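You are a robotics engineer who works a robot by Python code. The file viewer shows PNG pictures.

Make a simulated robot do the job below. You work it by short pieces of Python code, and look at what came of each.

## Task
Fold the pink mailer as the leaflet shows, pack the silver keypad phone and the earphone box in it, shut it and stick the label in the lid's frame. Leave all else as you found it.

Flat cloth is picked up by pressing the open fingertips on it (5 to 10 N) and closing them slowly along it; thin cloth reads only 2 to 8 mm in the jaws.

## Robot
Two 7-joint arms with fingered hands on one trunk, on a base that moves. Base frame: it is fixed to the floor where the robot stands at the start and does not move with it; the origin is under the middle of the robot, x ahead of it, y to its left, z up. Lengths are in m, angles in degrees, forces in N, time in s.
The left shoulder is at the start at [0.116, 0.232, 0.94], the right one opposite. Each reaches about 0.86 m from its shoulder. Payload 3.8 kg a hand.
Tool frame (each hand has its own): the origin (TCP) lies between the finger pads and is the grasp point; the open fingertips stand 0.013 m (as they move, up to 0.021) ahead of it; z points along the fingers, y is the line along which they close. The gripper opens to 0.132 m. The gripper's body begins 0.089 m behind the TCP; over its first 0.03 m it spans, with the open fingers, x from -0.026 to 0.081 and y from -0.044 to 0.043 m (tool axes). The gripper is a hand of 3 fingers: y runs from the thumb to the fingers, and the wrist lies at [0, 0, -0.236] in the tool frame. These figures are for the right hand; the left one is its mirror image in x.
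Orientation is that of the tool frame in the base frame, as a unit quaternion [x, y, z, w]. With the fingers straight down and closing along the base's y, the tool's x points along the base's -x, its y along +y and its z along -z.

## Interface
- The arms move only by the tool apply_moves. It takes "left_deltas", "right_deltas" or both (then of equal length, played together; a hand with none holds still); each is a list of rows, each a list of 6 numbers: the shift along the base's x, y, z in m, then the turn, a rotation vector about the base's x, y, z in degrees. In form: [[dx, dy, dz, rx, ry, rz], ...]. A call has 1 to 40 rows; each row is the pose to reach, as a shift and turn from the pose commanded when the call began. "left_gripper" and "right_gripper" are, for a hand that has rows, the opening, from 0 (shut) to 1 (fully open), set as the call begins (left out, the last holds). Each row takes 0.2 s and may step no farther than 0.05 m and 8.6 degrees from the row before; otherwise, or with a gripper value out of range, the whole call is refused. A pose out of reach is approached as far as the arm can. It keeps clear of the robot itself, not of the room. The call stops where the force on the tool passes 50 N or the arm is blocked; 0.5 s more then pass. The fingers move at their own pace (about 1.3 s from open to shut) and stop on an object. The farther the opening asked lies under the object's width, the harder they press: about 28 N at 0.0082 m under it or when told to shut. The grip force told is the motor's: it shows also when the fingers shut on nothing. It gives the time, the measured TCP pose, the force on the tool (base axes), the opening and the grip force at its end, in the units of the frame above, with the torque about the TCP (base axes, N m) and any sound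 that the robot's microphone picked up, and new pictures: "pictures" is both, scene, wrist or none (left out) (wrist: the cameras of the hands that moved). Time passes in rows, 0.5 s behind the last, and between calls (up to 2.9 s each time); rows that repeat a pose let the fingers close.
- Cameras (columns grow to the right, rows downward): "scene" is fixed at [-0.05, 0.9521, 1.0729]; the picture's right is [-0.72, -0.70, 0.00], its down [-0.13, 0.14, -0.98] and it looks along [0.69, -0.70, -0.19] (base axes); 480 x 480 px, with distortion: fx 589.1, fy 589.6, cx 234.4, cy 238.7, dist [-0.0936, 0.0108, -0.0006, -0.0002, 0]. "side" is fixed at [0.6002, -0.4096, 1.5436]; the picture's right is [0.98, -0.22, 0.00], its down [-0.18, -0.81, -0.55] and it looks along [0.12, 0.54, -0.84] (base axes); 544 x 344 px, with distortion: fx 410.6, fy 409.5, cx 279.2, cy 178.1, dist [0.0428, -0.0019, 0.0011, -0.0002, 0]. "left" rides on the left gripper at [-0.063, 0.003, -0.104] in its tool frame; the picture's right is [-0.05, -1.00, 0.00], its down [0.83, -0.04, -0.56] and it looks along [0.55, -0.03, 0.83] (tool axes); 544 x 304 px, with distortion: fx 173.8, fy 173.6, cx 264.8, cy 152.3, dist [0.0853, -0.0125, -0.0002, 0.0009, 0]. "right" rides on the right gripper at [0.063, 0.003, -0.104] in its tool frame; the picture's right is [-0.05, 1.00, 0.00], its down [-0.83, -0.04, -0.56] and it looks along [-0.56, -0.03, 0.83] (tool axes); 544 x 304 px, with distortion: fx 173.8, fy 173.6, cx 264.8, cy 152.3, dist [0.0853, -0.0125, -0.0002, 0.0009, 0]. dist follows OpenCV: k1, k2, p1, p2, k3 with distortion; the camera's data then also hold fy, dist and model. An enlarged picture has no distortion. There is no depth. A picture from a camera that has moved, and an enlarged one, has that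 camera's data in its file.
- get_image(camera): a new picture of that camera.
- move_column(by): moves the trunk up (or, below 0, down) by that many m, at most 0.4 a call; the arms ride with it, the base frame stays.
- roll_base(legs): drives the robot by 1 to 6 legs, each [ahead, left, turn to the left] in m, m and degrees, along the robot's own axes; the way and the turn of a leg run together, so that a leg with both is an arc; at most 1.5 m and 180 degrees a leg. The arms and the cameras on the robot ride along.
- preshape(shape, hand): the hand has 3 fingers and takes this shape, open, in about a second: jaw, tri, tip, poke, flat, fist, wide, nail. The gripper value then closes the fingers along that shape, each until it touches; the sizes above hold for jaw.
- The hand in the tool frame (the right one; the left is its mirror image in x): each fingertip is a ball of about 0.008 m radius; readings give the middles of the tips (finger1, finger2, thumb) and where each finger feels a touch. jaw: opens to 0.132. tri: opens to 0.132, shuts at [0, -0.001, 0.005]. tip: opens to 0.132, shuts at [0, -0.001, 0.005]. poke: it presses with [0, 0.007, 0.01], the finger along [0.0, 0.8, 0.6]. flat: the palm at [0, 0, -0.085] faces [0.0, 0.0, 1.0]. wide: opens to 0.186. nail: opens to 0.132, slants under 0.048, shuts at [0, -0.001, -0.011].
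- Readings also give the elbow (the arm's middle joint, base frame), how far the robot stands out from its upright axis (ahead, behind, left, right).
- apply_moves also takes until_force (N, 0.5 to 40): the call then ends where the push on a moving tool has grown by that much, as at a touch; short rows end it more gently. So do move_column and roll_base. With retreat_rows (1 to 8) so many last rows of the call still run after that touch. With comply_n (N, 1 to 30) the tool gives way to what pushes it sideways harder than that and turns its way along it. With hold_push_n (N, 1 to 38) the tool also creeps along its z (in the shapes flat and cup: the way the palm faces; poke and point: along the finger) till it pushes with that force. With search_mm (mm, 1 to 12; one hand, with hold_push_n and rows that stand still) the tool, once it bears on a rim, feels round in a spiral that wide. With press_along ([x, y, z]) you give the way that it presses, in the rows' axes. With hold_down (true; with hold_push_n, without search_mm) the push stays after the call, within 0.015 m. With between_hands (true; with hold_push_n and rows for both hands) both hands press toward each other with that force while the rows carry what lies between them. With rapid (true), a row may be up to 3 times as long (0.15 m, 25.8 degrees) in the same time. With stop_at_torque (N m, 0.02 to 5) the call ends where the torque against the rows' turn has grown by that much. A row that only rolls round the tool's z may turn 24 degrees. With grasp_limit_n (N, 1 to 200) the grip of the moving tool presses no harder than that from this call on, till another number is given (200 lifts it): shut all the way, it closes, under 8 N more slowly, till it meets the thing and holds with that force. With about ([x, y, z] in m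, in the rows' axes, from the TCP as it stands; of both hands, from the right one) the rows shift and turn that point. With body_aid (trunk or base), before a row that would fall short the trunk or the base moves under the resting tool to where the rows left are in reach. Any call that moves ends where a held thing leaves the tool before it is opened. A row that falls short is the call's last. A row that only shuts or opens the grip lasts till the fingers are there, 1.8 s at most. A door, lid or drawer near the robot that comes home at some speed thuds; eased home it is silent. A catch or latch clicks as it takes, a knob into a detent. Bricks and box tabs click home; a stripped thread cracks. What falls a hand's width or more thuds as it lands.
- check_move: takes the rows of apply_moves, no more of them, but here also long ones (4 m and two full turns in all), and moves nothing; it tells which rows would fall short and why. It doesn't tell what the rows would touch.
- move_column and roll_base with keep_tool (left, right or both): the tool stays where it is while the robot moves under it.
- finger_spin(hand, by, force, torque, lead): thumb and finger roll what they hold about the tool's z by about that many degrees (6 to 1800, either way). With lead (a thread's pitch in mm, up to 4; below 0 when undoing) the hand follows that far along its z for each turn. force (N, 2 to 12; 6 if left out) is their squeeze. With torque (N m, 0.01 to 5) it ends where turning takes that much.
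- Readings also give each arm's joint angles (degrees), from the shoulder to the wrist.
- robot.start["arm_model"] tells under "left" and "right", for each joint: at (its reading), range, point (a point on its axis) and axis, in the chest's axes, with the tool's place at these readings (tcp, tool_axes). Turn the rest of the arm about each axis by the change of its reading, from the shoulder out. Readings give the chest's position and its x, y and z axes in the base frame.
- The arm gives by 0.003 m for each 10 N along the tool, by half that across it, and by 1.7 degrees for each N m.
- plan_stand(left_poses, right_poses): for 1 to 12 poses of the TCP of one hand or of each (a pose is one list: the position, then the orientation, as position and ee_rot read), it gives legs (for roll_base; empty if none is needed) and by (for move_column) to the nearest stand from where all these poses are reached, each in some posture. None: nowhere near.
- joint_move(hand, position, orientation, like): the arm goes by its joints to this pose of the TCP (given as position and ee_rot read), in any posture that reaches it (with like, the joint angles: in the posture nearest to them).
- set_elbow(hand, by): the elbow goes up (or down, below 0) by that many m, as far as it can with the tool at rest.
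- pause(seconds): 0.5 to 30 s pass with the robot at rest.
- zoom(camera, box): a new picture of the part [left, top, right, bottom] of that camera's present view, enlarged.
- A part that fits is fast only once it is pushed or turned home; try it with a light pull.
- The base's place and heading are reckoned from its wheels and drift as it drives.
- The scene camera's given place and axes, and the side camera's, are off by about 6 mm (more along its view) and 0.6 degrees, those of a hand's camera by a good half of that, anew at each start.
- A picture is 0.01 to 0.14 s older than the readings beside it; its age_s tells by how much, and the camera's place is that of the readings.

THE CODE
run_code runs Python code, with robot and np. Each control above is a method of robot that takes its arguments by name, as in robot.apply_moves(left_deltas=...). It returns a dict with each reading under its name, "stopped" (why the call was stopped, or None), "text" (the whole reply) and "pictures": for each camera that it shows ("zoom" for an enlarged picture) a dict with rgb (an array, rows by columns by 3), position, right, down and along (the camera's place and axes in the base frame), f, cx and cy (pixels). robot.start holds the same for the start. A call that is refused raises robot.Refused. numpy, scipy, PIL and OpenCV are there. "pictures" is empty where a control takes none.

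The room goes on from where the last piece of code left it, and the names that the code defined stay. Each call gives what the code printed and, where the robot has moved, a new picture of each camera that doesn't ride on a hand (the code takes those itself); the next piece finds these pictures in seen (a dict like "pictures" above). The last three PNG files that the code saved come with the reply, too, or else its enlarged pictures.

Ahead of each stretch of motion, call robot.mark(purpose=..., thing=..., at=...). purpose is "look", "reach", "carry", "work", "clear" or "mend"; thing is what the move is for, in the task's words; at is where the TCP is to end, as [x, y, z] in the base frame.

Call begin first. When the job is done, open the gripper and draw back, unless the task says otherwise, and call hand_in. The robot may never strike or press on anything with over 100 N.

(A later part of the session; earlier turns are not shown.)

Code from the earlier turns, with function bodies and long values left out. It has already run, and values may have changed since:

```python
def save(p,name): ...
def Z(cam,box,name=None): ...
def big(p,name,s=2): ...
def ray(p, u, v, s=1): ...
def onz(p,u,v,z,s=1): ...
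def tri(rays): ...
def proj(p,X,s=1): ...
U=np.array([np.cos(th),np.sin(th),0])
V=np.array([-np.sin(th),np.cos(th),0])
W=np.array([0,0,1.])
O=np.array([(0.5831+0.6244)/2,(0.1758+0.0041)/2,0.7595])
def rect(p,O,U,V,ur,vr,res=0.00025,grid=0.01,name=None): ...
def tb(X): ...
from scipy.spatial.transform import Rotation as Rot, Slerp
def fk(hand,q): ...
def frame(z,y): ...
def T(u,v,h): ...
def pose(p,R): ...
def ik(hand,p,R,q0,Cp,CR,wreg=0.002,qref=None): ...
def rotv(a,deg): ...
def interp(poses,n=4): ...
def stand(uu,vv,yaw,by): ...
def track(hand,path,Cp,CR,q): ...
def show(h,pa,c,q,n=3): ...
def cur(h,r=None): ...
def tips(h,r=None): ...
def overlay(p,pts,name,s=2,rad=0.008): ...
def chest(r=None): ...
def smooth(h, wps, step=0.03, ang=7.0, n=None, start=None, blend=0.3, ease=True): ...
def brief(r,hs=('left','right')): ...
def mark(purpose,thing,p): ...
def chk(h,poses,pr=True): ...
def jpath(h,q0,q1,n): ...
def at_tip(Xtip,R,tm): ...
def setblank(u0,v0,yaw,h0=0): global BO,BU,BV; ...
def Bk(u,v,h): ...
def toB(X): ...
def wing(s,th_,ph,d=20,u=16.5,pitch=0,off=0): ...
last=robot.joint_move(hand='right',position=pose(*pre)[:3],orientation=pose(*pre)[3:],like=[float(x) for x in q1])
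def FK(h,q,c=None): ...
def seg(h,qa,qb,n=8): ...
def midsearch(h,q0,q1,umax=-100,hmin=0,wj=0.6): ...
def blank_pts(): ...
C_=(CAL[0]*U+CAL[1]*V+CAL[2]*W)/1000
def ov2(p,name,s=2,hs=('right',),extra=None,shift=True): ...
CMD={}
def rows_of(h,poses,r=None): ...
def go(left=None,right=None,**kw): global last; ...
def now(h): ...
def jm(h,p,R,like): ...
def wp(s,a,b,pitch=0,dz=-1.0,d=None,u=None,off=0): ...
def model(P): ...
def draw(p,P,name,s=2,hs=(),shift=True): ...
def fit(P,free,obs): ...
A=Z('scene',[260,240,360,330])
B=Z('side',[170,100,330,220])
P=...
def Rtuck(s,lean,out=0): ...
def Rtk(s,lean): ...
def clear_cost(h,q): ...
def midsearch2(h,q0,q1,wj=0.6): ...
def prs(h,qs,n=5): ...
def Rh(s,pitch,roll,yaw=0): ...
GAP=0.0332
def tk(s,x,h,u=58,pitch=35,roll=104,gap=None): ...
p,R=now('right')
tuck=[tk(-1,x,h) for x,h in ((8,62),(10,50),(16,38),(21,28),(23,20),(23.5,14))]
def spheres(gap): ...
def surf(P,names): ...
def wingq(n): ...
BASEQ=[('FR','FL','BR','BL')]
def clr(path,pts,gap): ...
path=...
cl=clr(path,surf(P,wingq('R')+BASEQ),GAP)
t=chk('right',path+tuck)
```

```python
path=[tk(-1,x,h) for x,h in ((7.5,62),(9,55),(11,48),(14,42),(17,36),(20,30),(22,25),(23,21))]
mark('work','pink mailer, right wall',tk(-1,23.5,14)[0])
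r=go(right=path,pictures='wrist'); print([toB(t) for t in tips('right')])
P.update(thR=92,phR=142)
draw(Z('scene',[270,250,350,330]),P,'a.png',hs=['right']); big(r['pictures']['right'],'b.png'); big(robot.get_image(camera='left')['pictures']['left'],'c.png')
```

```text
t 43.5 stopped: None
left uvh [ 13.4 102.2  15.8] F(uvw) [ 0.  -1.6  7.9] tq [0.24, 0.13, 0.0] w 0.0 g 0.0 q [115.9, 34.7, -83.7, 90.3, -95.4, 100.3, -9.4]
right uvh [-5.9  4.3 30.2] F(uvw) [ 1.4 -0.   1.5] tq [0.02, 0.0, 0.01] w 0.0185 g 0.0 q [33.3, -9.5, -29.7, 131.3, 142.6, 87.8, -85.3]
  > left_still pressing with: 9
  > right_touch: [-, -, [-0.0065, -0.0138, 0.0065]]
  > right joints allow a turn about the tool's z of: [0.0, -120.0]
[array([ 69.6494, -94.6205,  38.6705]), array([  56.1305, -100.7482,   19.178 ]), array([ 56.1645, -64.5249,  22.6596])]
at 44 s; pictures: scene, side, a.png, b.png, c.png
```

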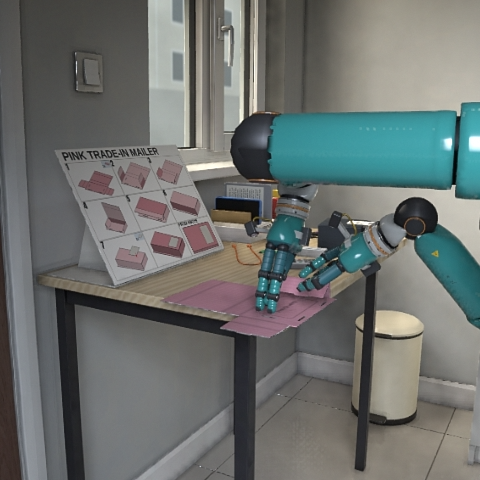

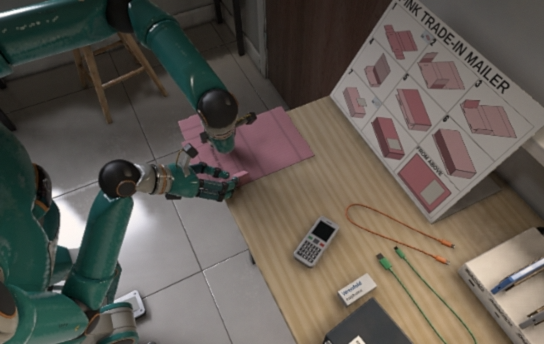

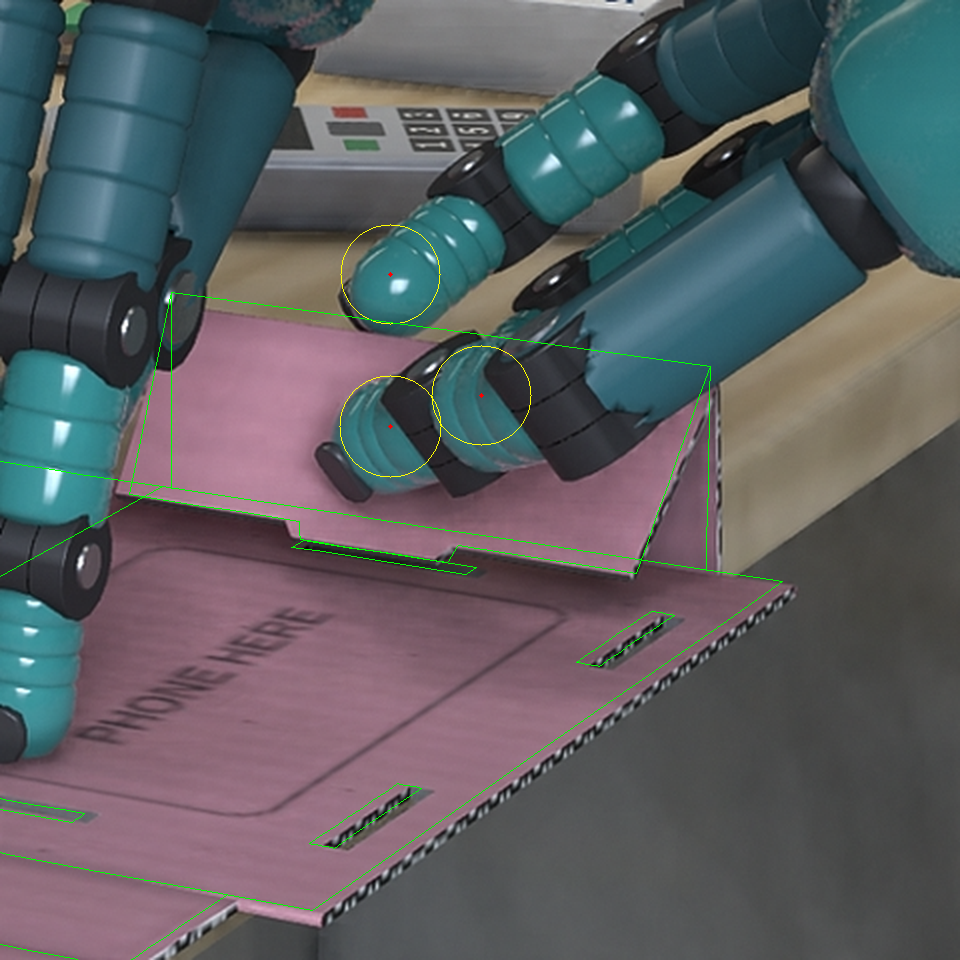

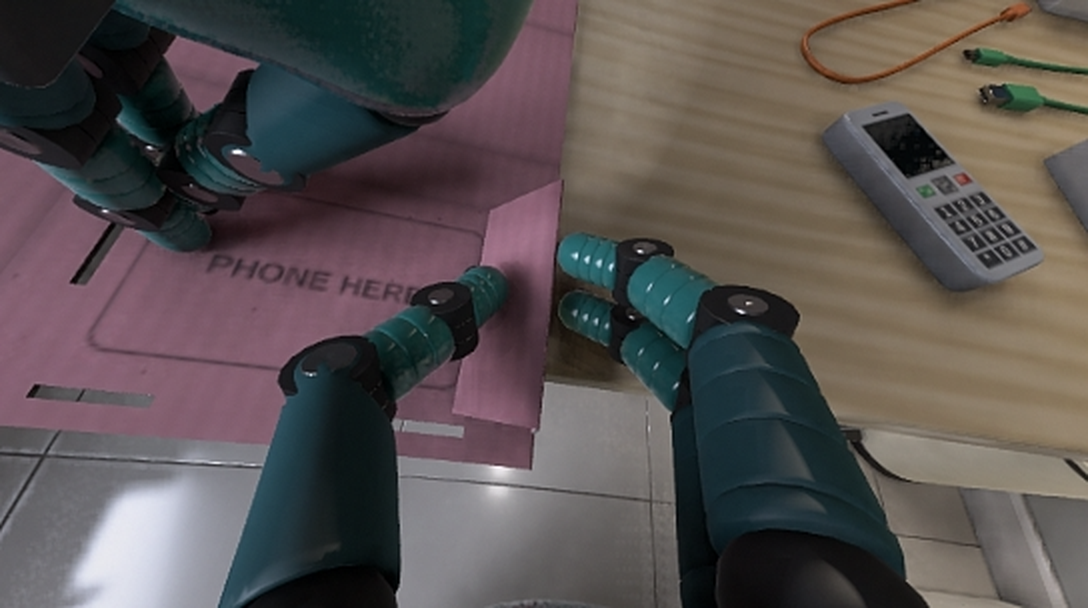

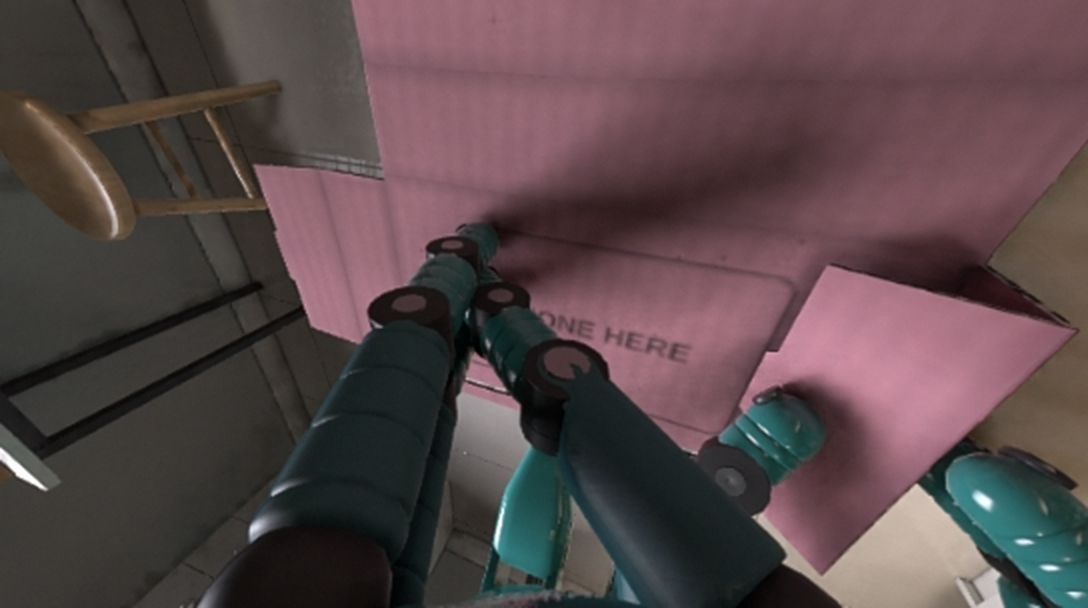

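```python
path=[tk(-1,x,h) for x,h in ((23,19),(22.8,17),(22.6,15),(22.5,13))]
r=go(right=path,until_force=6,pictures='wrist'); print([toB(t) for t in tips('right')])
big(Z('scene',[285,270,345,320]),'a.png'); big(r['pictures']['right'],'b.png'); big(robot.get_image(camera='left')['pictures']['left'],'c.png')
```

```text
t 44.7 stopped: None
left uvh [ 13.4 102.2  15.8] F(uvw) [ 0.6 -1.6  8.8] tq [0.21, 0.12, 0.03] w 0.0 g 0.1 q [115.9, 34.7, -83.7, 90.3, -95.4, 100.2, -9.4]
right uvh [-7.2  5.  22.7] F(uvw) [0.4 1.4 3.4] tq [0.09, -0.01, -0.05] w 0.0192 g 0.0 q [32.3, -8.8, -29.9, 130.9, 142.8, 86.3, -84.3]
  > left_still pressing with: 9
  > right_touch: [[0.0135, 0.0103, 0.0063], -, [-0.0045, -0.0141, 0.0074]]
  > right joints allow a turn about the tool's z of: [0.0, -130.0]
[array([ 68.3332, -94.0268,  31.1611]), array([  54.8484, -100.0917,   11.6253]), array([ 54.9041, -63.8778,  15.2037])]
at 45 s; pictures: scene, side, a.png, b.png, c.png
```

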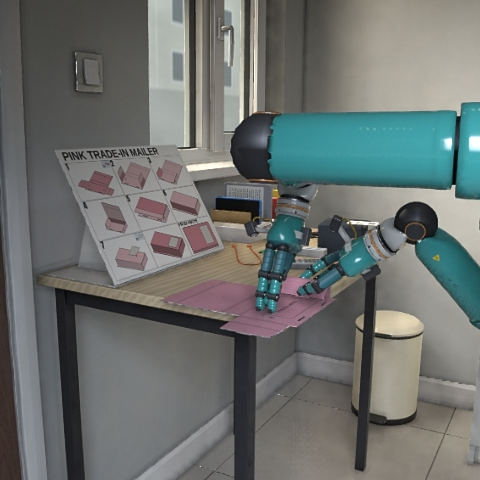

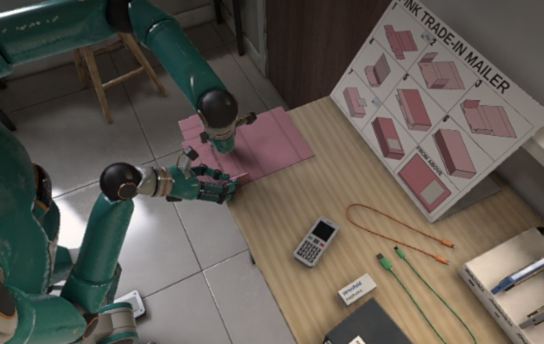

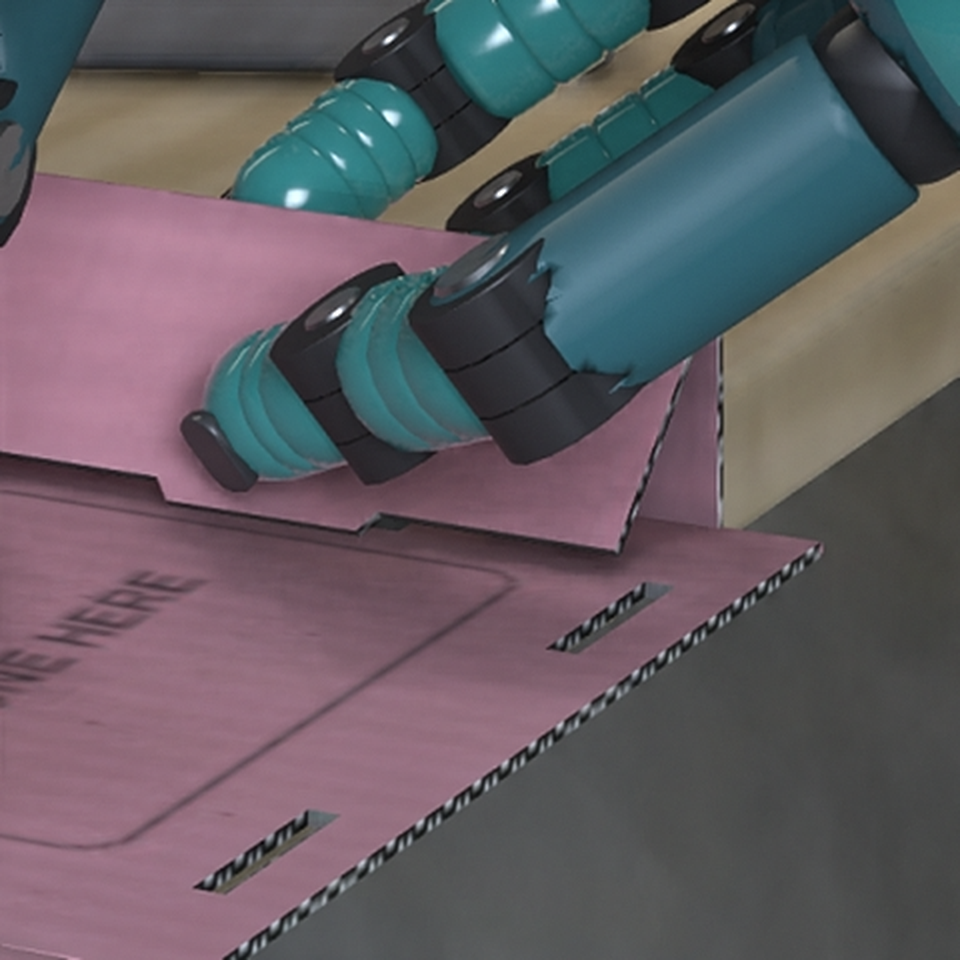

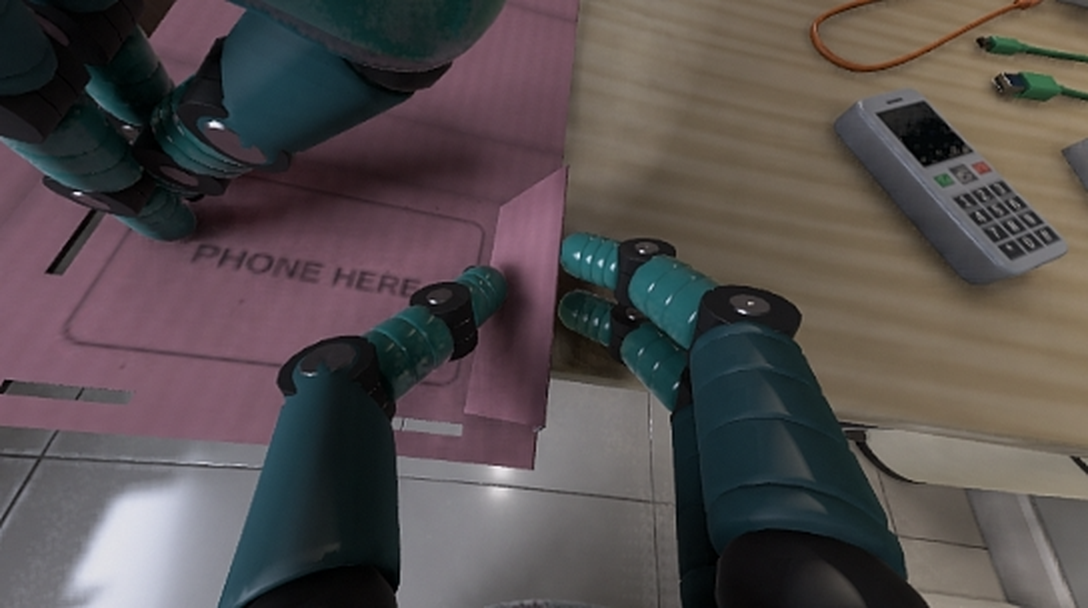

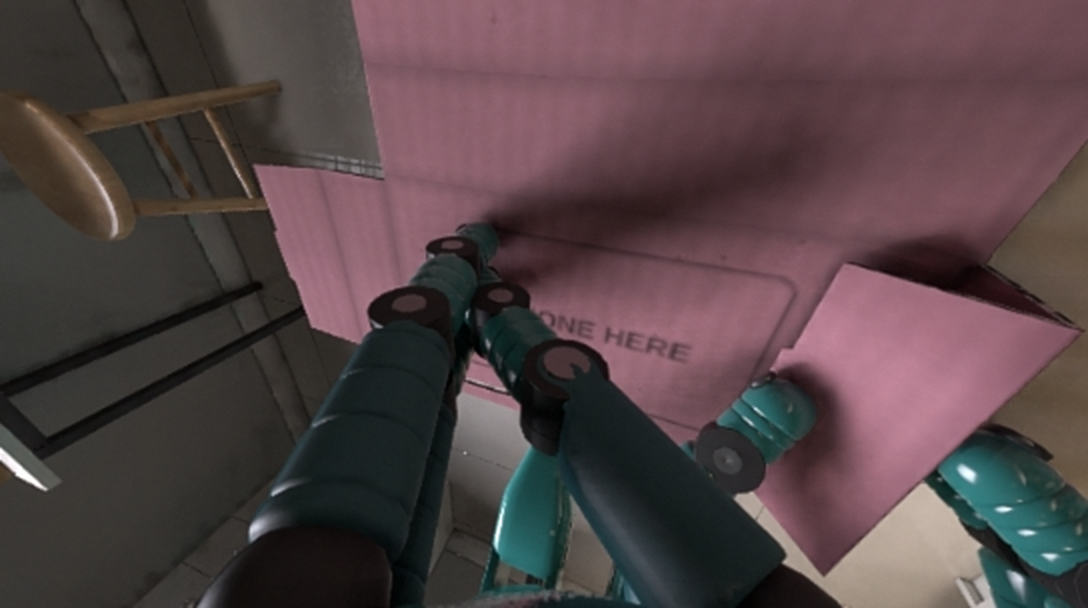

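```python
p,R=now('right')
path=[(p-BV*d/1000,R) for d in (0.7,1.4,2.0,2.0)]
r=go(right=path,right_gripper=0.103,pictures='wrist'); print([toB(t) for t in tips('right')])
big(Z('scene',[285,270,345,320]),'a.png'); big(r['pictures']['right'],'b.png'); big(robot.get_image(camera='left')['pictures']['left'],'c.png')
```

```text
t 46.0 stopped: None
left uvh [ 13.4 102.2  15.8] F(uvw) [ 0.1 -2.   8.8] tq [0.21, 0.1, 0.0] w 0.0 g 0.1 q [115.9, 34.7, -83.7, 90.3, -95.4, 100.2, -9.4]
right uvh [-6.4  3.5 22.3] F(uvw) [0.2 1.8 2.9] tq [0.12, 0.02, -0.04] w 0.0182 g 6.8 q [32.2, -8.6, -29.6, 131.1, 143.2, 86.2, -84.4]
  > left_still pressing with: 9
  > right_touch: [[0.0131, 0.0113, 0.0052], [-0.0108, 0.0053, 0.0042], [-0.0053, -0.0118, 0.0065]]
  > right joints allow a turn about the tool's z of: [0.0, -120.0]
[array([ 69.0825, -95.4904,  30.7521]), array([ 54.1776, -97.4141,  10.5701]), array([ 56.3029, -66.008 ,  15.4981])]
at 46 s; pictures: scene, side, a.png, b.png, c.png
```

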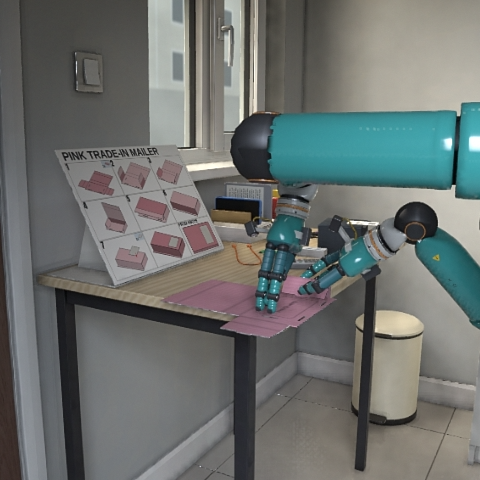

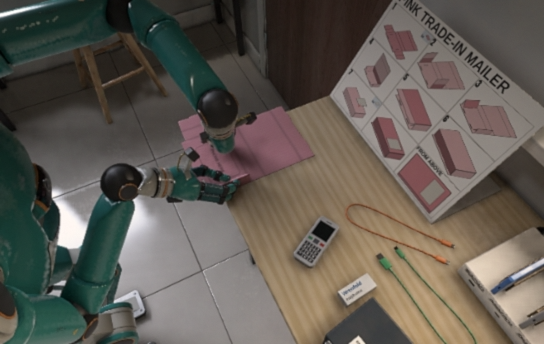

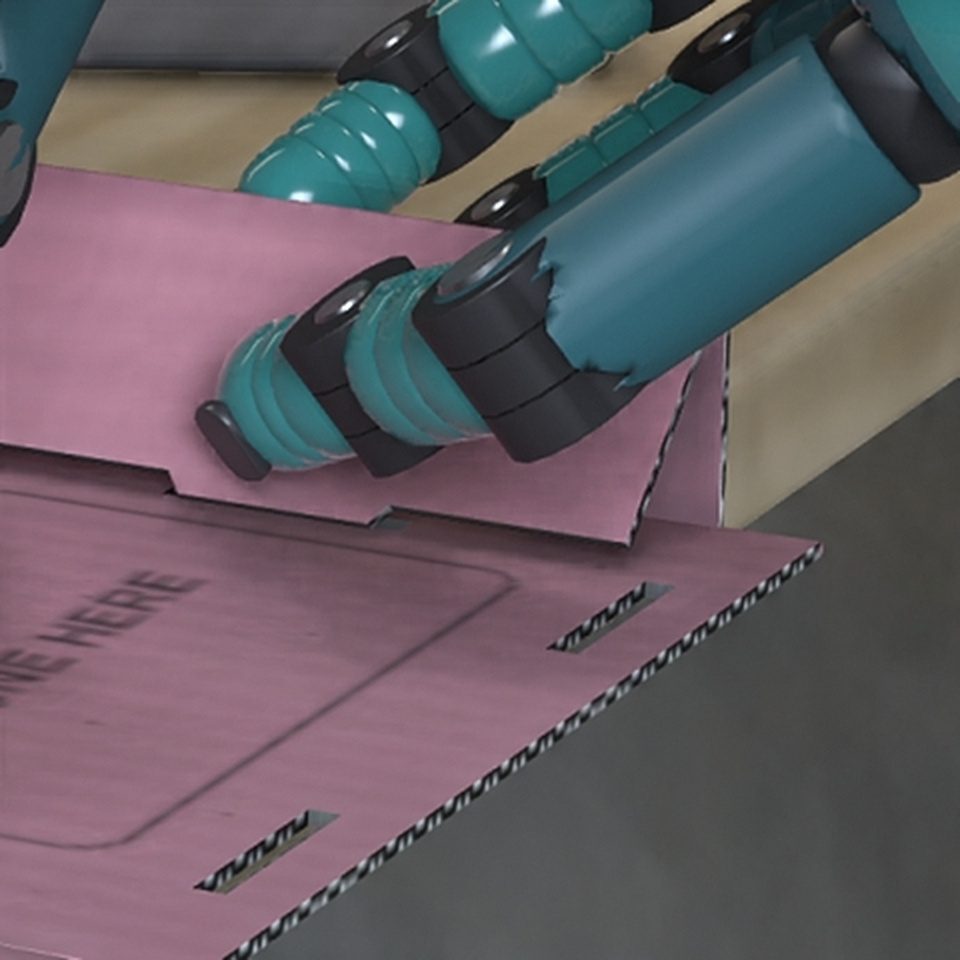

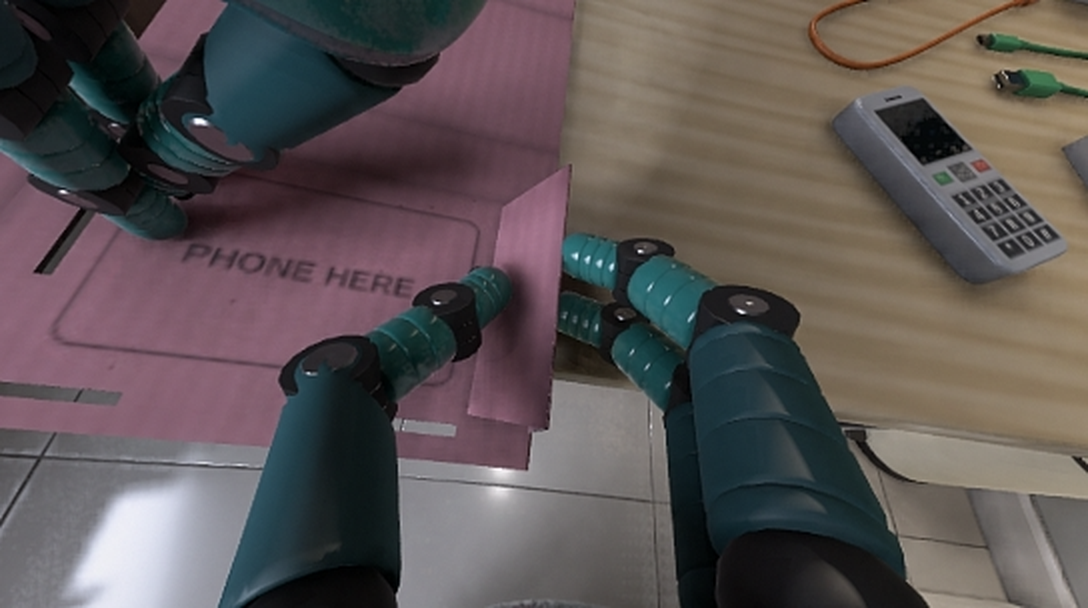

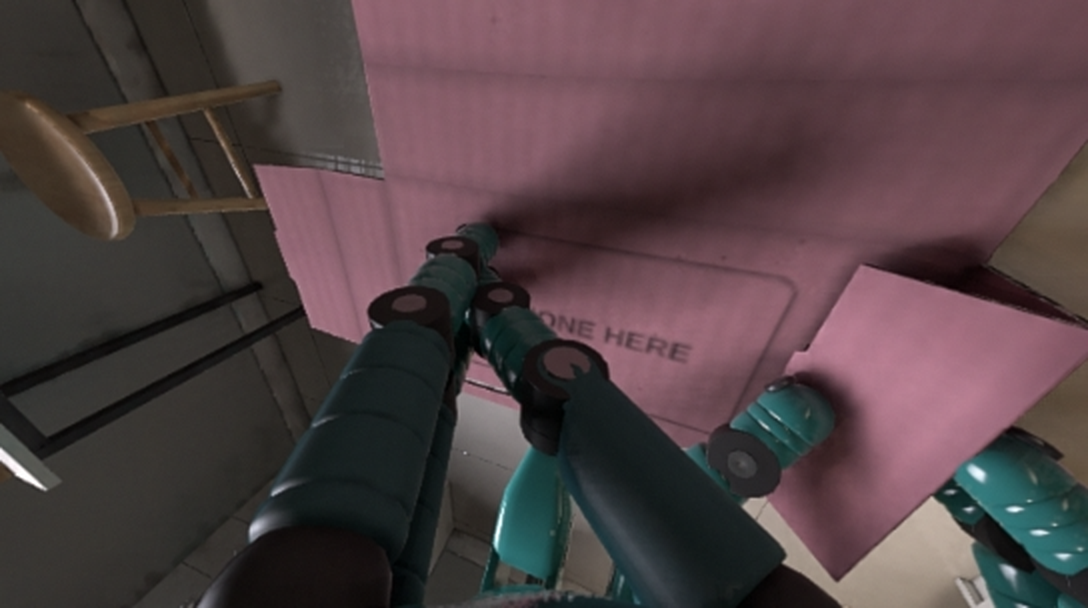

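```python
p,R=now('right')
path=[(p-BV*d/1000-W*d/2000,R) for d in (0.7,1.4,2.0,2.0)]
r=go(right=path,grasp_limit_n=11,pictures='wrist'); print([toB(t) for t in tips('right')])
big(Z('scene',[285,270,345,320]),'a.png'); big(r['pictures']['right'],'b.png'); big(robot.get_image(camera='left')['pictures']['left'],'c.png')
```

```text
t 47.4 stopped: None
left uvh [ 13.3 102.2  15.8] F(uvw) [ 0.3 -1.   8.4] tq [0.25, 0.12, 0.02] w 0.0 g 0.1 q [115.9, 34.7, -83.7, 90.3, -95.4, 100.2, -9.4]
right uvh [-6.6  1.2 22.2] F(uvw) [-1.   2.2  3.5] tq [0.07, 0.0, -0.07] w 0.0144 g 3.9 q [32.1, -8.5, -29.4, 131.2, 143.4, 86.2, -84.5]
  > left_still pressing with: 9
  > right_touch: [[0.0125, 0.0103, 0.0046], -, [-0.0037, -0.0094, 0.0047]]
  > right joints allow a turn about the tool's z of: [0.0, -120.0]
  > heard: click
[array([ 69.4281, -95.9273,  29.7821]), array([ 54.2552, -98.263 ,  10.7912]), array([ 56.2815, -69.6461,  15.7564])]
at 47 s; pictures: scene, side, a.png, b.png, c.png
```

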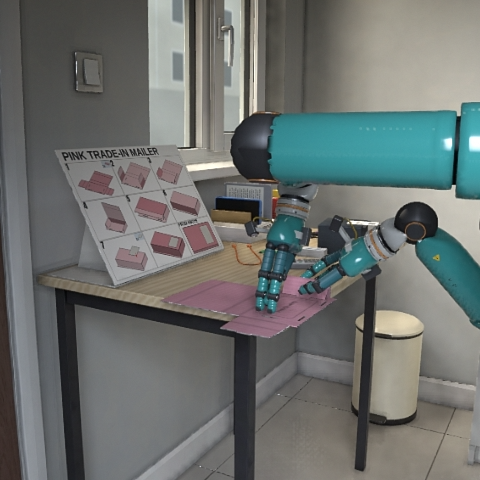

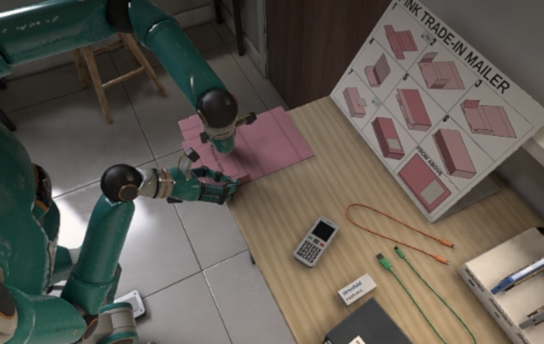

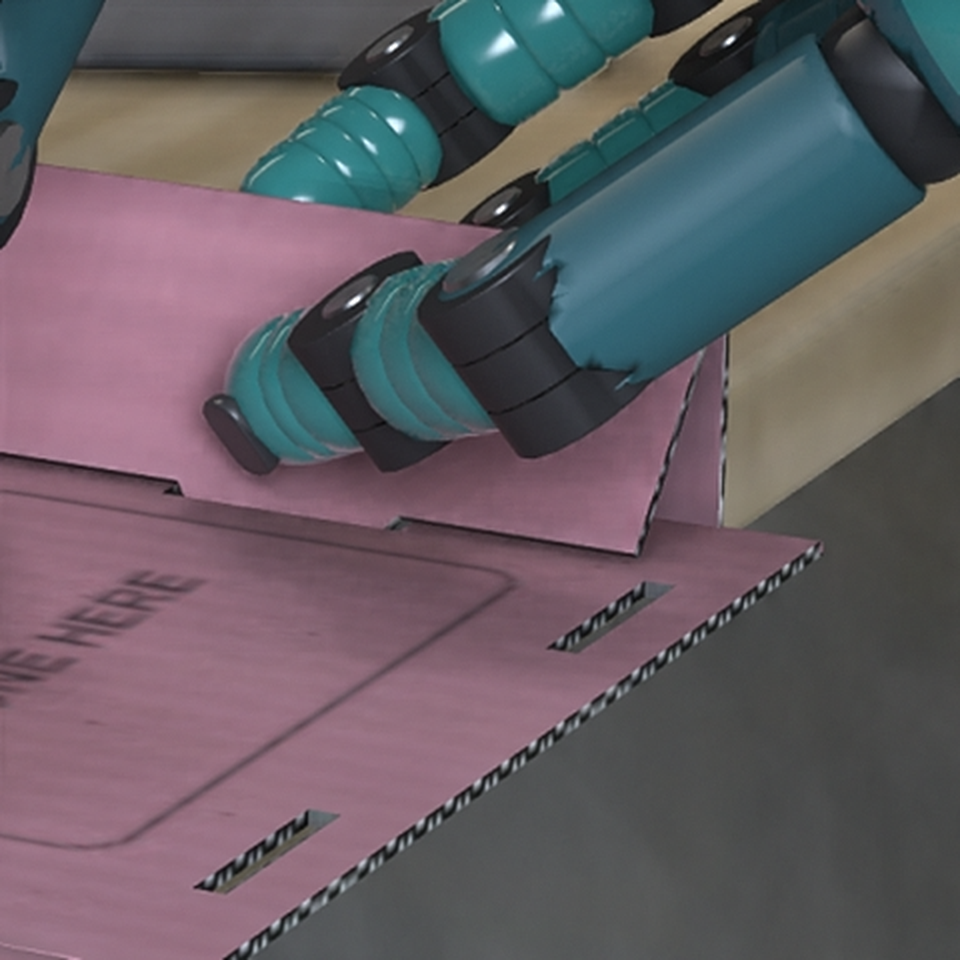

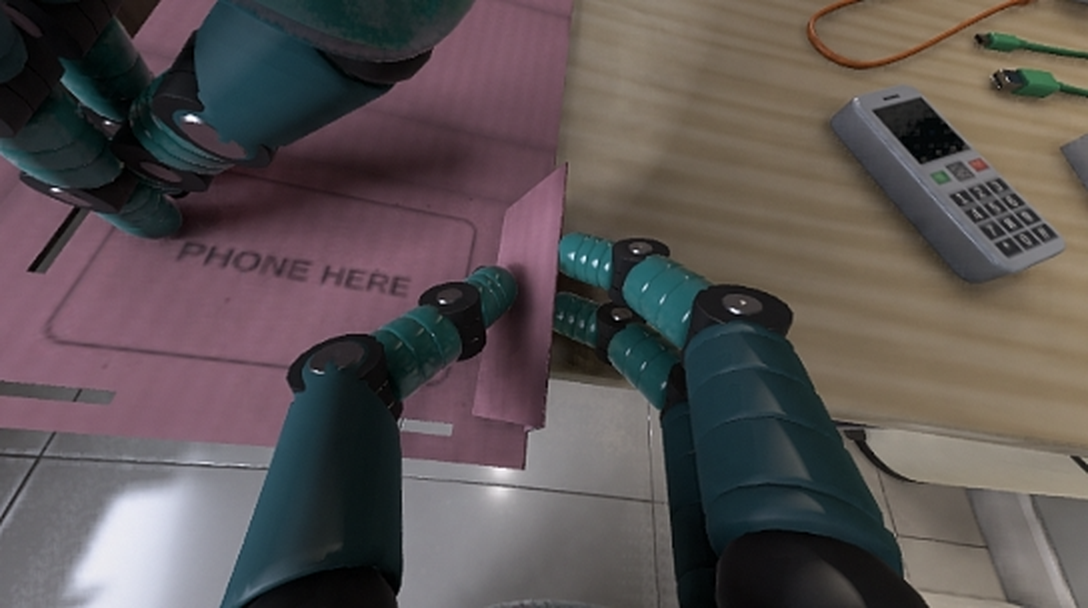

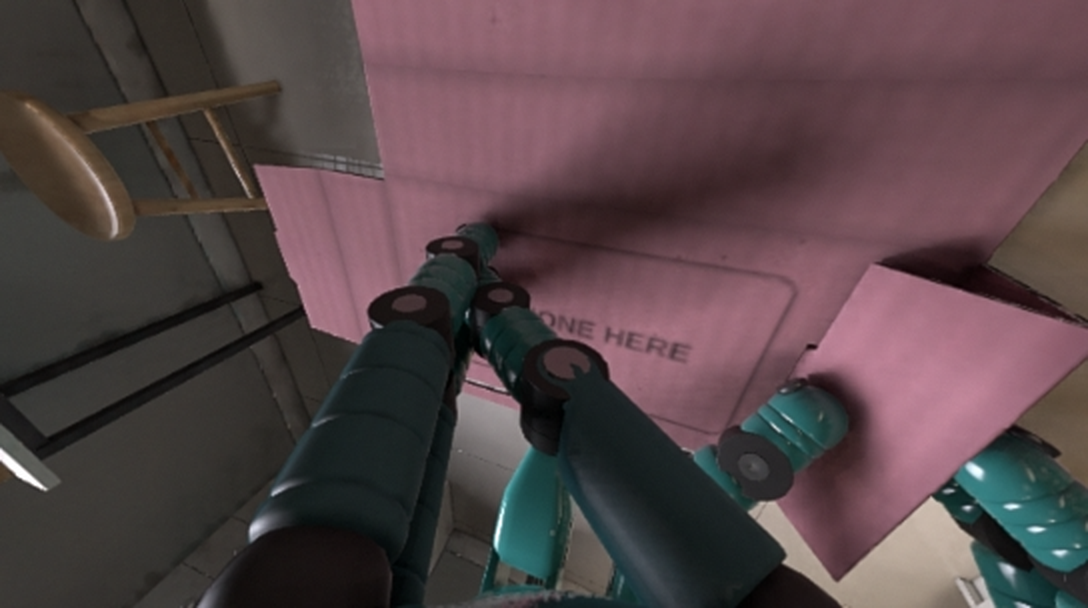

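```python
c=chest(); g=wing(1,0,0,20,17); preL=(g[0]-0.05*BU,g[1])
q0=np.array(last['left_joint angles'])
q1,e,a=ik('left',*preL,np.array([0,25,-30,127,107,34,77.]),*c); print(np.round(q1),e,a)
q=q1
for g_ in [wing(1,0,0),wing(1,45,0),wing(1,90,0),wing(1,90,50),wing(1,92,90,pitch=15),wing(1,92,120,pitch=30)]:
    q,e,a=ik('left',*g_,q,*c); print(np.round(q),round(e,1),round(a,1))
pL,RL_=cur('left'); up=(pL+0.075*W+0.05*BV-0.045*BU,frame(-W,BV))
qa,e,a=ik('left',*up,q0,*c); print(np.round(qa))
prs('left',[qa,q1],8)
qm=midsearch2('left',qa,q1); print(np.round(qm)); prs('left',[qa,qm,q1])
```

```text
[ -4.  23. -30. 134.  96.  37.  83.] 0.0043375115003064695 0.0015197401430674781
[  5.  24. -28. 131. 107.  39.  77.] 0.0 0.0
[  9.  26. -33. 137. 114.  47.  22.] 0.0 0.0
[ 13.  20. -38. 137. 114.  51. -30.] 0.0 0.0
[ 15.  19. -40. 135. 111.  53. -78.] 0.0 0.0
[  26.   22.  -44.  141.  131.   76. -132.] 0.0 0.0
[  34.    8.  -44.  134.  126.   98. -169.] 0.0 0.0
[124.  62. -84. 114. -79.  82. -11.]
[32. 66. 89.] [-0. -0. -1.] wrist [ 32.  66. 325.] elbow [-53. 351. 360.]
[-115.   10.   55.] [-0.55 -0.2  -0.81] wrist [ 15.  56. 246.] elbow [-42. 347. 281.]
[-222.  -31.  104.] [-0.88 -0.37 -0.32] wrist [-14.  52. 179.] elbow [-55. 348. 199.]
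[-251.  -51.  192.] [-0.84 -0.46  0.28] wrist [-51.  54. 125.] elbow [-92. 350. 120.]
[-204.  -46.  261.] [-0.47 -0.46  0.75] wrist [-92.  62.  83.] elbow [-153.  353.   53.]
[-117.  -15.  269.] [ 0.07 -0.38  0.92] wrist [-133.   74.   51.] elbow [-232.  353.    4.]
[-39.  34. 210.] [ 0.58 -0.24  0.78] wrist [-176.   92.   27.] elbow [-323.  348.  -21.]
[ -8.  89. 108.] [ 0.9  -0.1   0.42] wrist [-221.  115.    9.] elbow [-418.  337.  -20.]
[-33. 141.  -1.] [1.   0.01 0.  ] wrist [-269.  141.   -1.] elbow [-510.  318.    7.]

[ 34.  85. -43. 110.   7.  52.  38.]
[32. 66. 89.] [-0. -0. -1.] wrist [ 32.  66. 325.] elbow [-53. 351. 360.]
[-43.  57.  48.] [-0.4  -0.28 -0.88] wrist [ 51. 122. 255.] elbow [-71. 393. 292.]
[-86.  50.  46.] [-0.57 -0.58 -0.58] wrist [ 50. 185. 184.] elbow [-109.  432.  239.]
[-91.  58.  56.] [-0.49 -0.83 -0.27] wrist [ 27. 252. 120.] elbow [-161.  467.  208.]
[-67.  88.  55.] [-0.22 -0.97 -0.06] wrist [-13. 318.  69.] elbow [-217.  495.  198.]
[-37. 145.  34.] [ 0.14 -0.99 -0.01] wrist [-66. 380.  35.] elbow [-269.  514.  209.]

[-37. 145.  34.] [ 0.14 -0.99 -0.01] wrist [-66. 380.  35.] elbow [-269.  514.  209.]
[-34. 109.  59.] [ 0.35 -0.88  0.31] wrist [-115.  318.  -14.] elbow [-297.  499.  140.]
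[-23. 105.  68.] [ 0.61 -0.65  0.45] wrist [-166.  260.  -37.] elbow [-341.  471.   82.]
[-14. 117.  55.] [ 0.84 -0.38  0.4 ] wrist [-211.  209.  -39.] elbow [-396.  431.   39.]
[-18. 132.  28.] [ 0.96 -0.14  0.22] wrist [-246.  169.  -25.] elbow [-454.  379.   14.]
[-33. 141.  -1.] [1.   0.01 0.  ] wrist [-269.  141.   -1.] elbow [-510.  318.    7.]
at 47 s; pictures: none, as the robot has not moved
```

```python
def jposes(h,qs,n=5):
    out=[]
    for qa_,qb_ in zip(qs[:-1],qs[1:]): out+=[(p,R) for p,R,_ in seg(h,qa_,qb_,n)[1:]]
    return out
jp=jposes('left',[qa,qm,q1],4)
rollL=[wing(1,0,0),wing(1,45,0),wing(1,90,0),wing(1,90,50),wing(1,92,90,pitch=15),wing(1,92,120,pitch=30)]
chk('left',[up]+jp+rollL)
print([round(np.degrees(Rot.from_matrix(a[1]@b[1].T).magnitude())) for a,b in zip(([up]+jp)[:-1],jp)])
```

```text
left hand would fall short: row 5, 6, 7, 8, 9, 10, 11, 12, 13, 14 (row 5: joint 4, 6 at its end (1 is at the shoulder); short by 0.04 m and 158.0 degrees; another posture of the arm reaches the last pose; with body_aid the robot looks for a place from which the rows are in reach)
[46, 46, 45, 44, 47, 48, 48, 47]
at 47 s; pictures: scene, side
```

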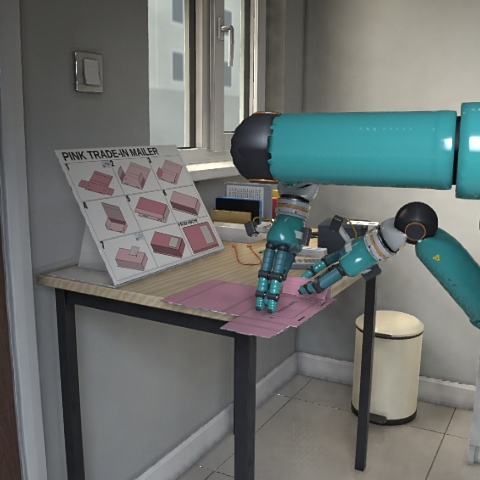

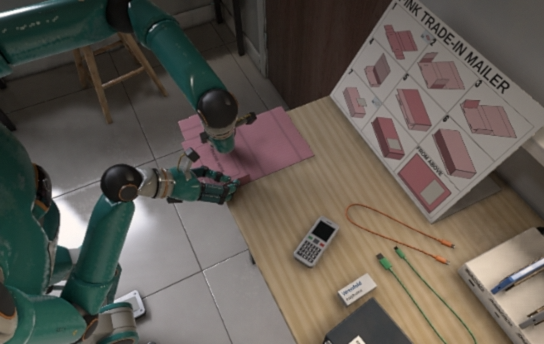

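```python
qv=qm+0.3*(q1-qm)
prs('left',[qa,qv],8)
pts=surf(P,wingq('L')+BASEQ)
cl=clr([(p,R) for p,R,_ in seg('left',qa,qv,12)],pts,0.04); print(cl)
if min(cl)>10:
    mark('reach','pink mailer, left wing',preL[0])
    CMD.pop('left',None)
    r=go(left=smooth('left',[(pL+0.02*W,RL_),up],step=0.03))
    last=robot.preshape(shape='jaw',hand='left'); brief(last,['left'])
```

```text
[32. 66. 89.] [-0. -0. -1.] wrist [ 32.  66. 325.] elbow [-53. 351. 360.]
[-46.  44.  54.] [-0.35 -0.18 -0.92] wrist [ 38.  86. 270.] elbow [-55. 368. 306.]
[-110.   21.   53.] [-0.61 -0.38 -0.69] wrist [ 36. 109. 216.] elbow [-68. 387. 255.]
[-147.    2.   75.] [-0.73 -0.57 -0.38] wrist [ 26. 135. 164.] elbow [-92. 407. 208.]
[-155.   -8.  103.] [-0.68 -0.74 -0.05] wrist [  7. 164. 114.] elbow [-126.  426.  169.]
[-135.   -5.  125.] [-0.48 -0.85  0.24] wrist [-19. 194.  69.] elbow [-167.  444.  138.]
[-98.  15. 128.] [-0.18 -0.89  0.42] wrist [-53. 225.  29.] elbow [-215.  461.  118.]
[-58.  52. 108.] [ 0.16 -0.87  0.47] wrist [-94. 257.  -4.] elbow [-266.  475.  108.]
[-29. 103.  66.] [ 0.48 -0.78  0.4 ] wrist [-141.  288.  -29.] elbow [-317.  486.  109.]

[74, 44, 69, 87, 98, 105, 104, 100, 93, 85, 77, 66, 52]
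t 49.0 stopped: None
left uvh [-33.8 152.5  87. ] F(uvw) [ 0.3 -0.4  0.2] tq [0.0, 0.01, -0.02] w 0.0 g 0.0 q [111.7, 60.2, -69.4, 114.5, -84.7, 91.3, -9.7]
right uvh [-6.7  1.1 21.8] F(uvw) [0.6 0.6 3.3] tq [0.09, 0.02, -0.03] w 0.0146 g 4.6 q [32.1, -8.5, -29.3, 131.3, 143.4, 86.2, -84.6]
  > right_touch: [[0.0129, 0.0085, 0.0055], [-0.0104, 0.0039, 0.0042], [-0.0037, -0.0098, 0.0051]]
  > left joints allow a turn about the tool's z of: [160.0, -180.0]
t 49.9 stopped: None
left uvh [-33.4 152.4  86.9] F(uvw) [ 0.  -0.3 -0.5] tq [0.0, -0.01, 0.0] w 0.1314 g 0.0 q [111.8, 60.1, -69.5, 114.3, -84.6, 91.4, -9.7]
  > right_touch: [[0.0131, 0.0094, 0.0051], [-0.01, 0.0047, 0.0048], [-0.0043, -0.01, 0.0057]]
at 50 s; pictures: scene, side
```

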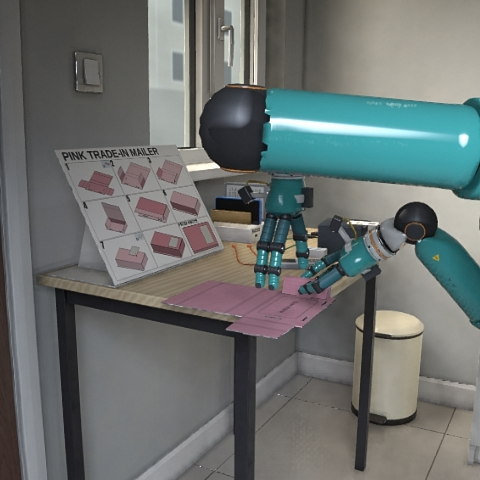

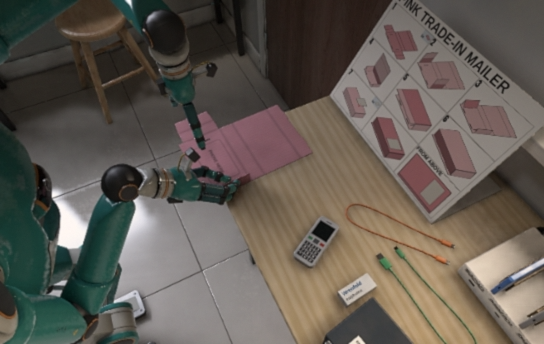

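```python
tg=(Bk(-40,85,70),jp[0][1])
r=go(left=smooth('left',[tg],start=now('left')),left_gripper=0.16)
qa=np.array(last['left_joint angles'])
prs('left',[qa,qv],8); prs('left',[qa,qm+0.1*(q1-qm)],8)
```

```text
t 52.2 stopped: None
left uvh [-104.5  170.6   68.6] F(uvw) [ 0.6 -0.8 -0.1] tq [-0.01, 0.0, 0.0] w 0.0233 g 2.3 q [95.7, 70.4, -63.9, 110.3, -57.1, 82.8, -1.2]
right uvh [-6.6  1.2 21.4] F(uvw) [ 0.2 -0.1  1.9] tq [0.06, 0.02, 0.0] w 0.0145 g 4.1 q [32.1, -8.5, -29.4, 131.2, 143.4, 86.2, -84.5]
  > right_touch: [[0.0132, 0.0086, 0.005], [-0.0092, 0.0054, 0.0031], [-0.0036, -0.0095, 0.0058]]
  > left joints allow a turn about the tool's z of: [180.0, -210.0]
[-40.  86.  65.] [-0.46 -0.37 -0.81] wrist [ 71. 171. 256.] elbow [-94. 421. 266.]
[-84.  61.  68.] [-0.61 -0.53 -0.6 ] wrist [ 61. 184. 209.] elbow [-107.  430.  234.]
[-112.   42.   82.] [-0.66 -0.67 -0.34] wrist [ 46. 197. 163.] elbow [-125.  439.  203.]
[-123.   29.  102.] [-0.62 -0.78 -0.08] wrist [ 25. 212. 121.] elbow [-149.  449.  176.]
[-117.   25.  119.] [-0.49 -0.86  0.16] wrist [ -0. 227.  82.] elbow [-176.  458.  153.]
[-98.  31. 127.] [-0.28 -0.9   0.34] wrist [-30. 242.  47.] elbow [-208.  467.  134.]
[-73.  46. 122.] [-0.03 -0.9   0.44] wrist [-64. 258.  17.] elbow [-242.  474.  120.]
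[-47.  71. 101.] [ 0.24 -0.85  0.46] wrist [-101.  273.   -9.] elbow [-279.  481.  112.]
[-28. 104.  66.] [ 0.48 -0.78  0.4 ] wrist [-141.  288.  -29.] elbow [-317.  486.  109.]

[-40.  86.  65.] [-0.46 -0.37 -0.81] wrist [ 71. 171. 256.] elbow [-94. 421. 266.]
[-70.  74.  63.] [-0.56 -0.51 -0.65] wrist [ 65. 193. 216.] elbow [-110.  434.  242.]
[-89.  64.  68.] [-0.6  -0.65 -0.46] wrist [ 55. 216. 178.] elbow [-129.  447.  221.]
[-97.  58.  76.] [-0.57 -0.77 -0.28] wrist [ 40. 239. 141.] elbow [-151.  460.  203.]
[-95.  58.  83.] [-0.48 -0.87 -0.1 ] wrist [ 21. 262. 108.] elbow [-176.  472.  189.]
[-85.  63.  86.] [-0.34 -0.94  0.04] wrist [ -2. 284.  77.] elbow [-201.  482.  179.]
[-69.  76.  81.] [-0.16 -0.98  0.13] wrist [-28. 307.  50.] elbow [-228.  492.  173.]
[-52.  96.  68.] [ 0.04 -0.98  0.18] wrist [-58. 328.  26.] elbow [-254.  501.  171.]
[-37. 122.  47.] [ 0.23 -0.96  0.17] wrist [-90. 349.   7.] elbow [-280.  508.  173.]
at 52 s; pictures: scene, side
```

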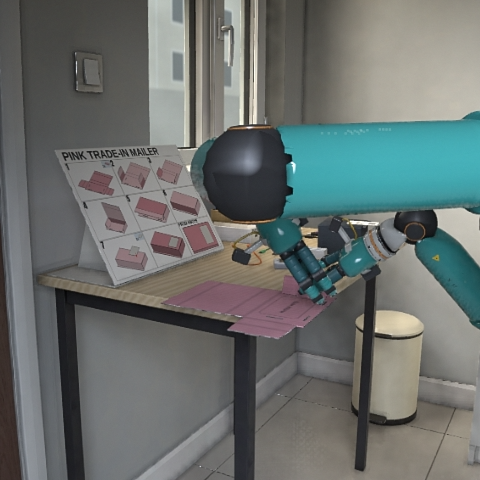

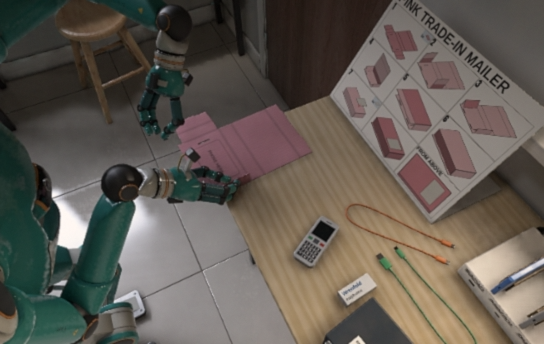

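```python
p,R,_=FK('left',qv)
jm('left',p,R,qv)
A=Z('scene',[150,250,350,350]); B=Z('side',[170,100,330,220])
draw(A,P,'a.png',3); draw(B,P,'b.png',3)
chk('left',smooth('left',[preL])+rollL)
```

```text
Traceback (most recent call last):
  File "code45", line 3, in <module>
    jm('left',p,R,qv)
    ~~^^^^^^^^^^^^^^^
  File "code26", line 23, in jm
    r=_jm(h,p,R,like); CMD[h]=(p,R); return r
  File "code23", line 4, in jm
    last=robot.joint_move(hand=h,position=pose(p,R)[:3],orientation=pose(p,R)[3:],like=[float(x) for x in like]); brief(last); return last
Refused: it found no way there; nothing moved
at 52 s; pictures: scene, side
```

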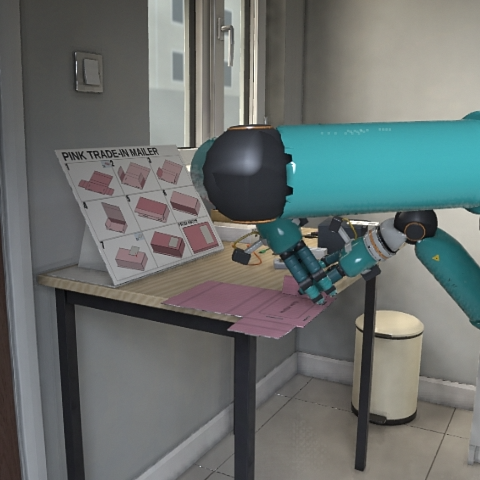

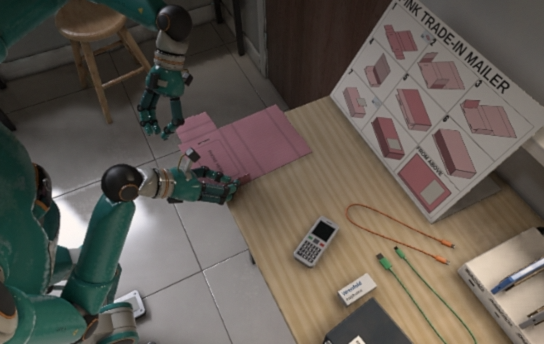

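```python
pts=surf(P,wingq('L')+BASEQ)
cands=[]
for t,dv in ((0.3,60),(0.2,40),(0.1,0),(0.1,40),(0,20)):
    qv=qm+t*(q1-qm); p,R,_=FK('left',qv); p=p+BV*dv/1000-BU*0.015
    qv,e,a=ik('left',p,R,qv,*chest(),wreg=0.0002); cands.append((p,R,qv))
for p,R,qv in cands:
    sg=seg('left',qa,qv,10); cl=clr([(x[0],x[1]) for x in sg],pts,0.04)
    print(np.round(qv),np.round(toB(p)),min(cl),'min v',min(round(toB(x[0])[1]) for x in sg))
    if min(cl)<20: continue
    try: jm('left',p,R,qv); break
    except robot.Refused as ex: print(ex)
```

```text
[ 14.  72. -33. 115.  31.  57.  58.] [-43. 164.  66.] 61 min v 53
it found no way there; nothing moved
[ 19.  76. -35. 113.  23.  56.  49.] [-49. 149.  59.] 61 min v 60
it found no way there; nothing moved
[ 27.  79. -41. 114.  16.  50.  41.] [-52. 122.  47.] 49 min v 59
it found no way there; nothing moved
[ 23.  83. -38. 110.  16.  58.  42.] [-52. 162.  47.] 52 min v 76
it found no way there; nothing moved
[ 29.  87. -40. 110.   8.  55.  36.] [-51. 165.  33.] 40 min v 83
t 55.2 stopped: None
left uvh [-116.8  249.5   35.3] F(uvw) [0.2 0.7 0. ] tq [-0.01, 0.0, 0.0] w 0.0225 g 0.1 q [29.0, 87.5, -40.5, 109.7, 8.4, 55.7, 35.6]
right uvh [-6.1  0.2 21. ] F(uvw) [0.1 0.1 2.6] tq [0.0, -0.01, -0.03] w 0.0134 g 1.3 q [32.3, -8.5, -29.4, 131.3, 143.4, 86.4, -84.7]
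  > right_touch: [[0.0128, 0.0101, 0.0047], [-0.0102, 0.0056, 0.0036], [-0.0037, -0.0104, 0.0056]]
at 55 s; pictures: scene, side
```

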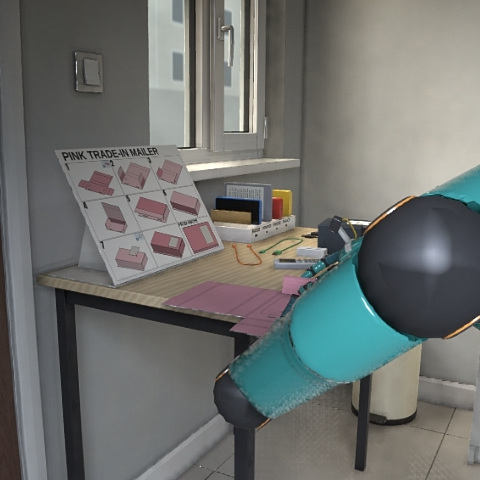

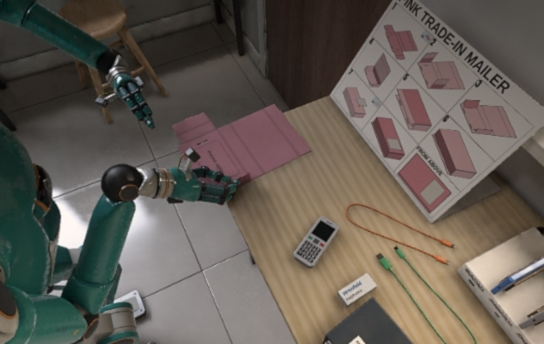

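```python
B=Z('side',[160,95,330,215])
_=rect(B,O,U,V,(-0.09,0.24),(-0.05,0.28),res=0.0003,name='c.png')
```

```text
at 55 s; pictures: c.png
```

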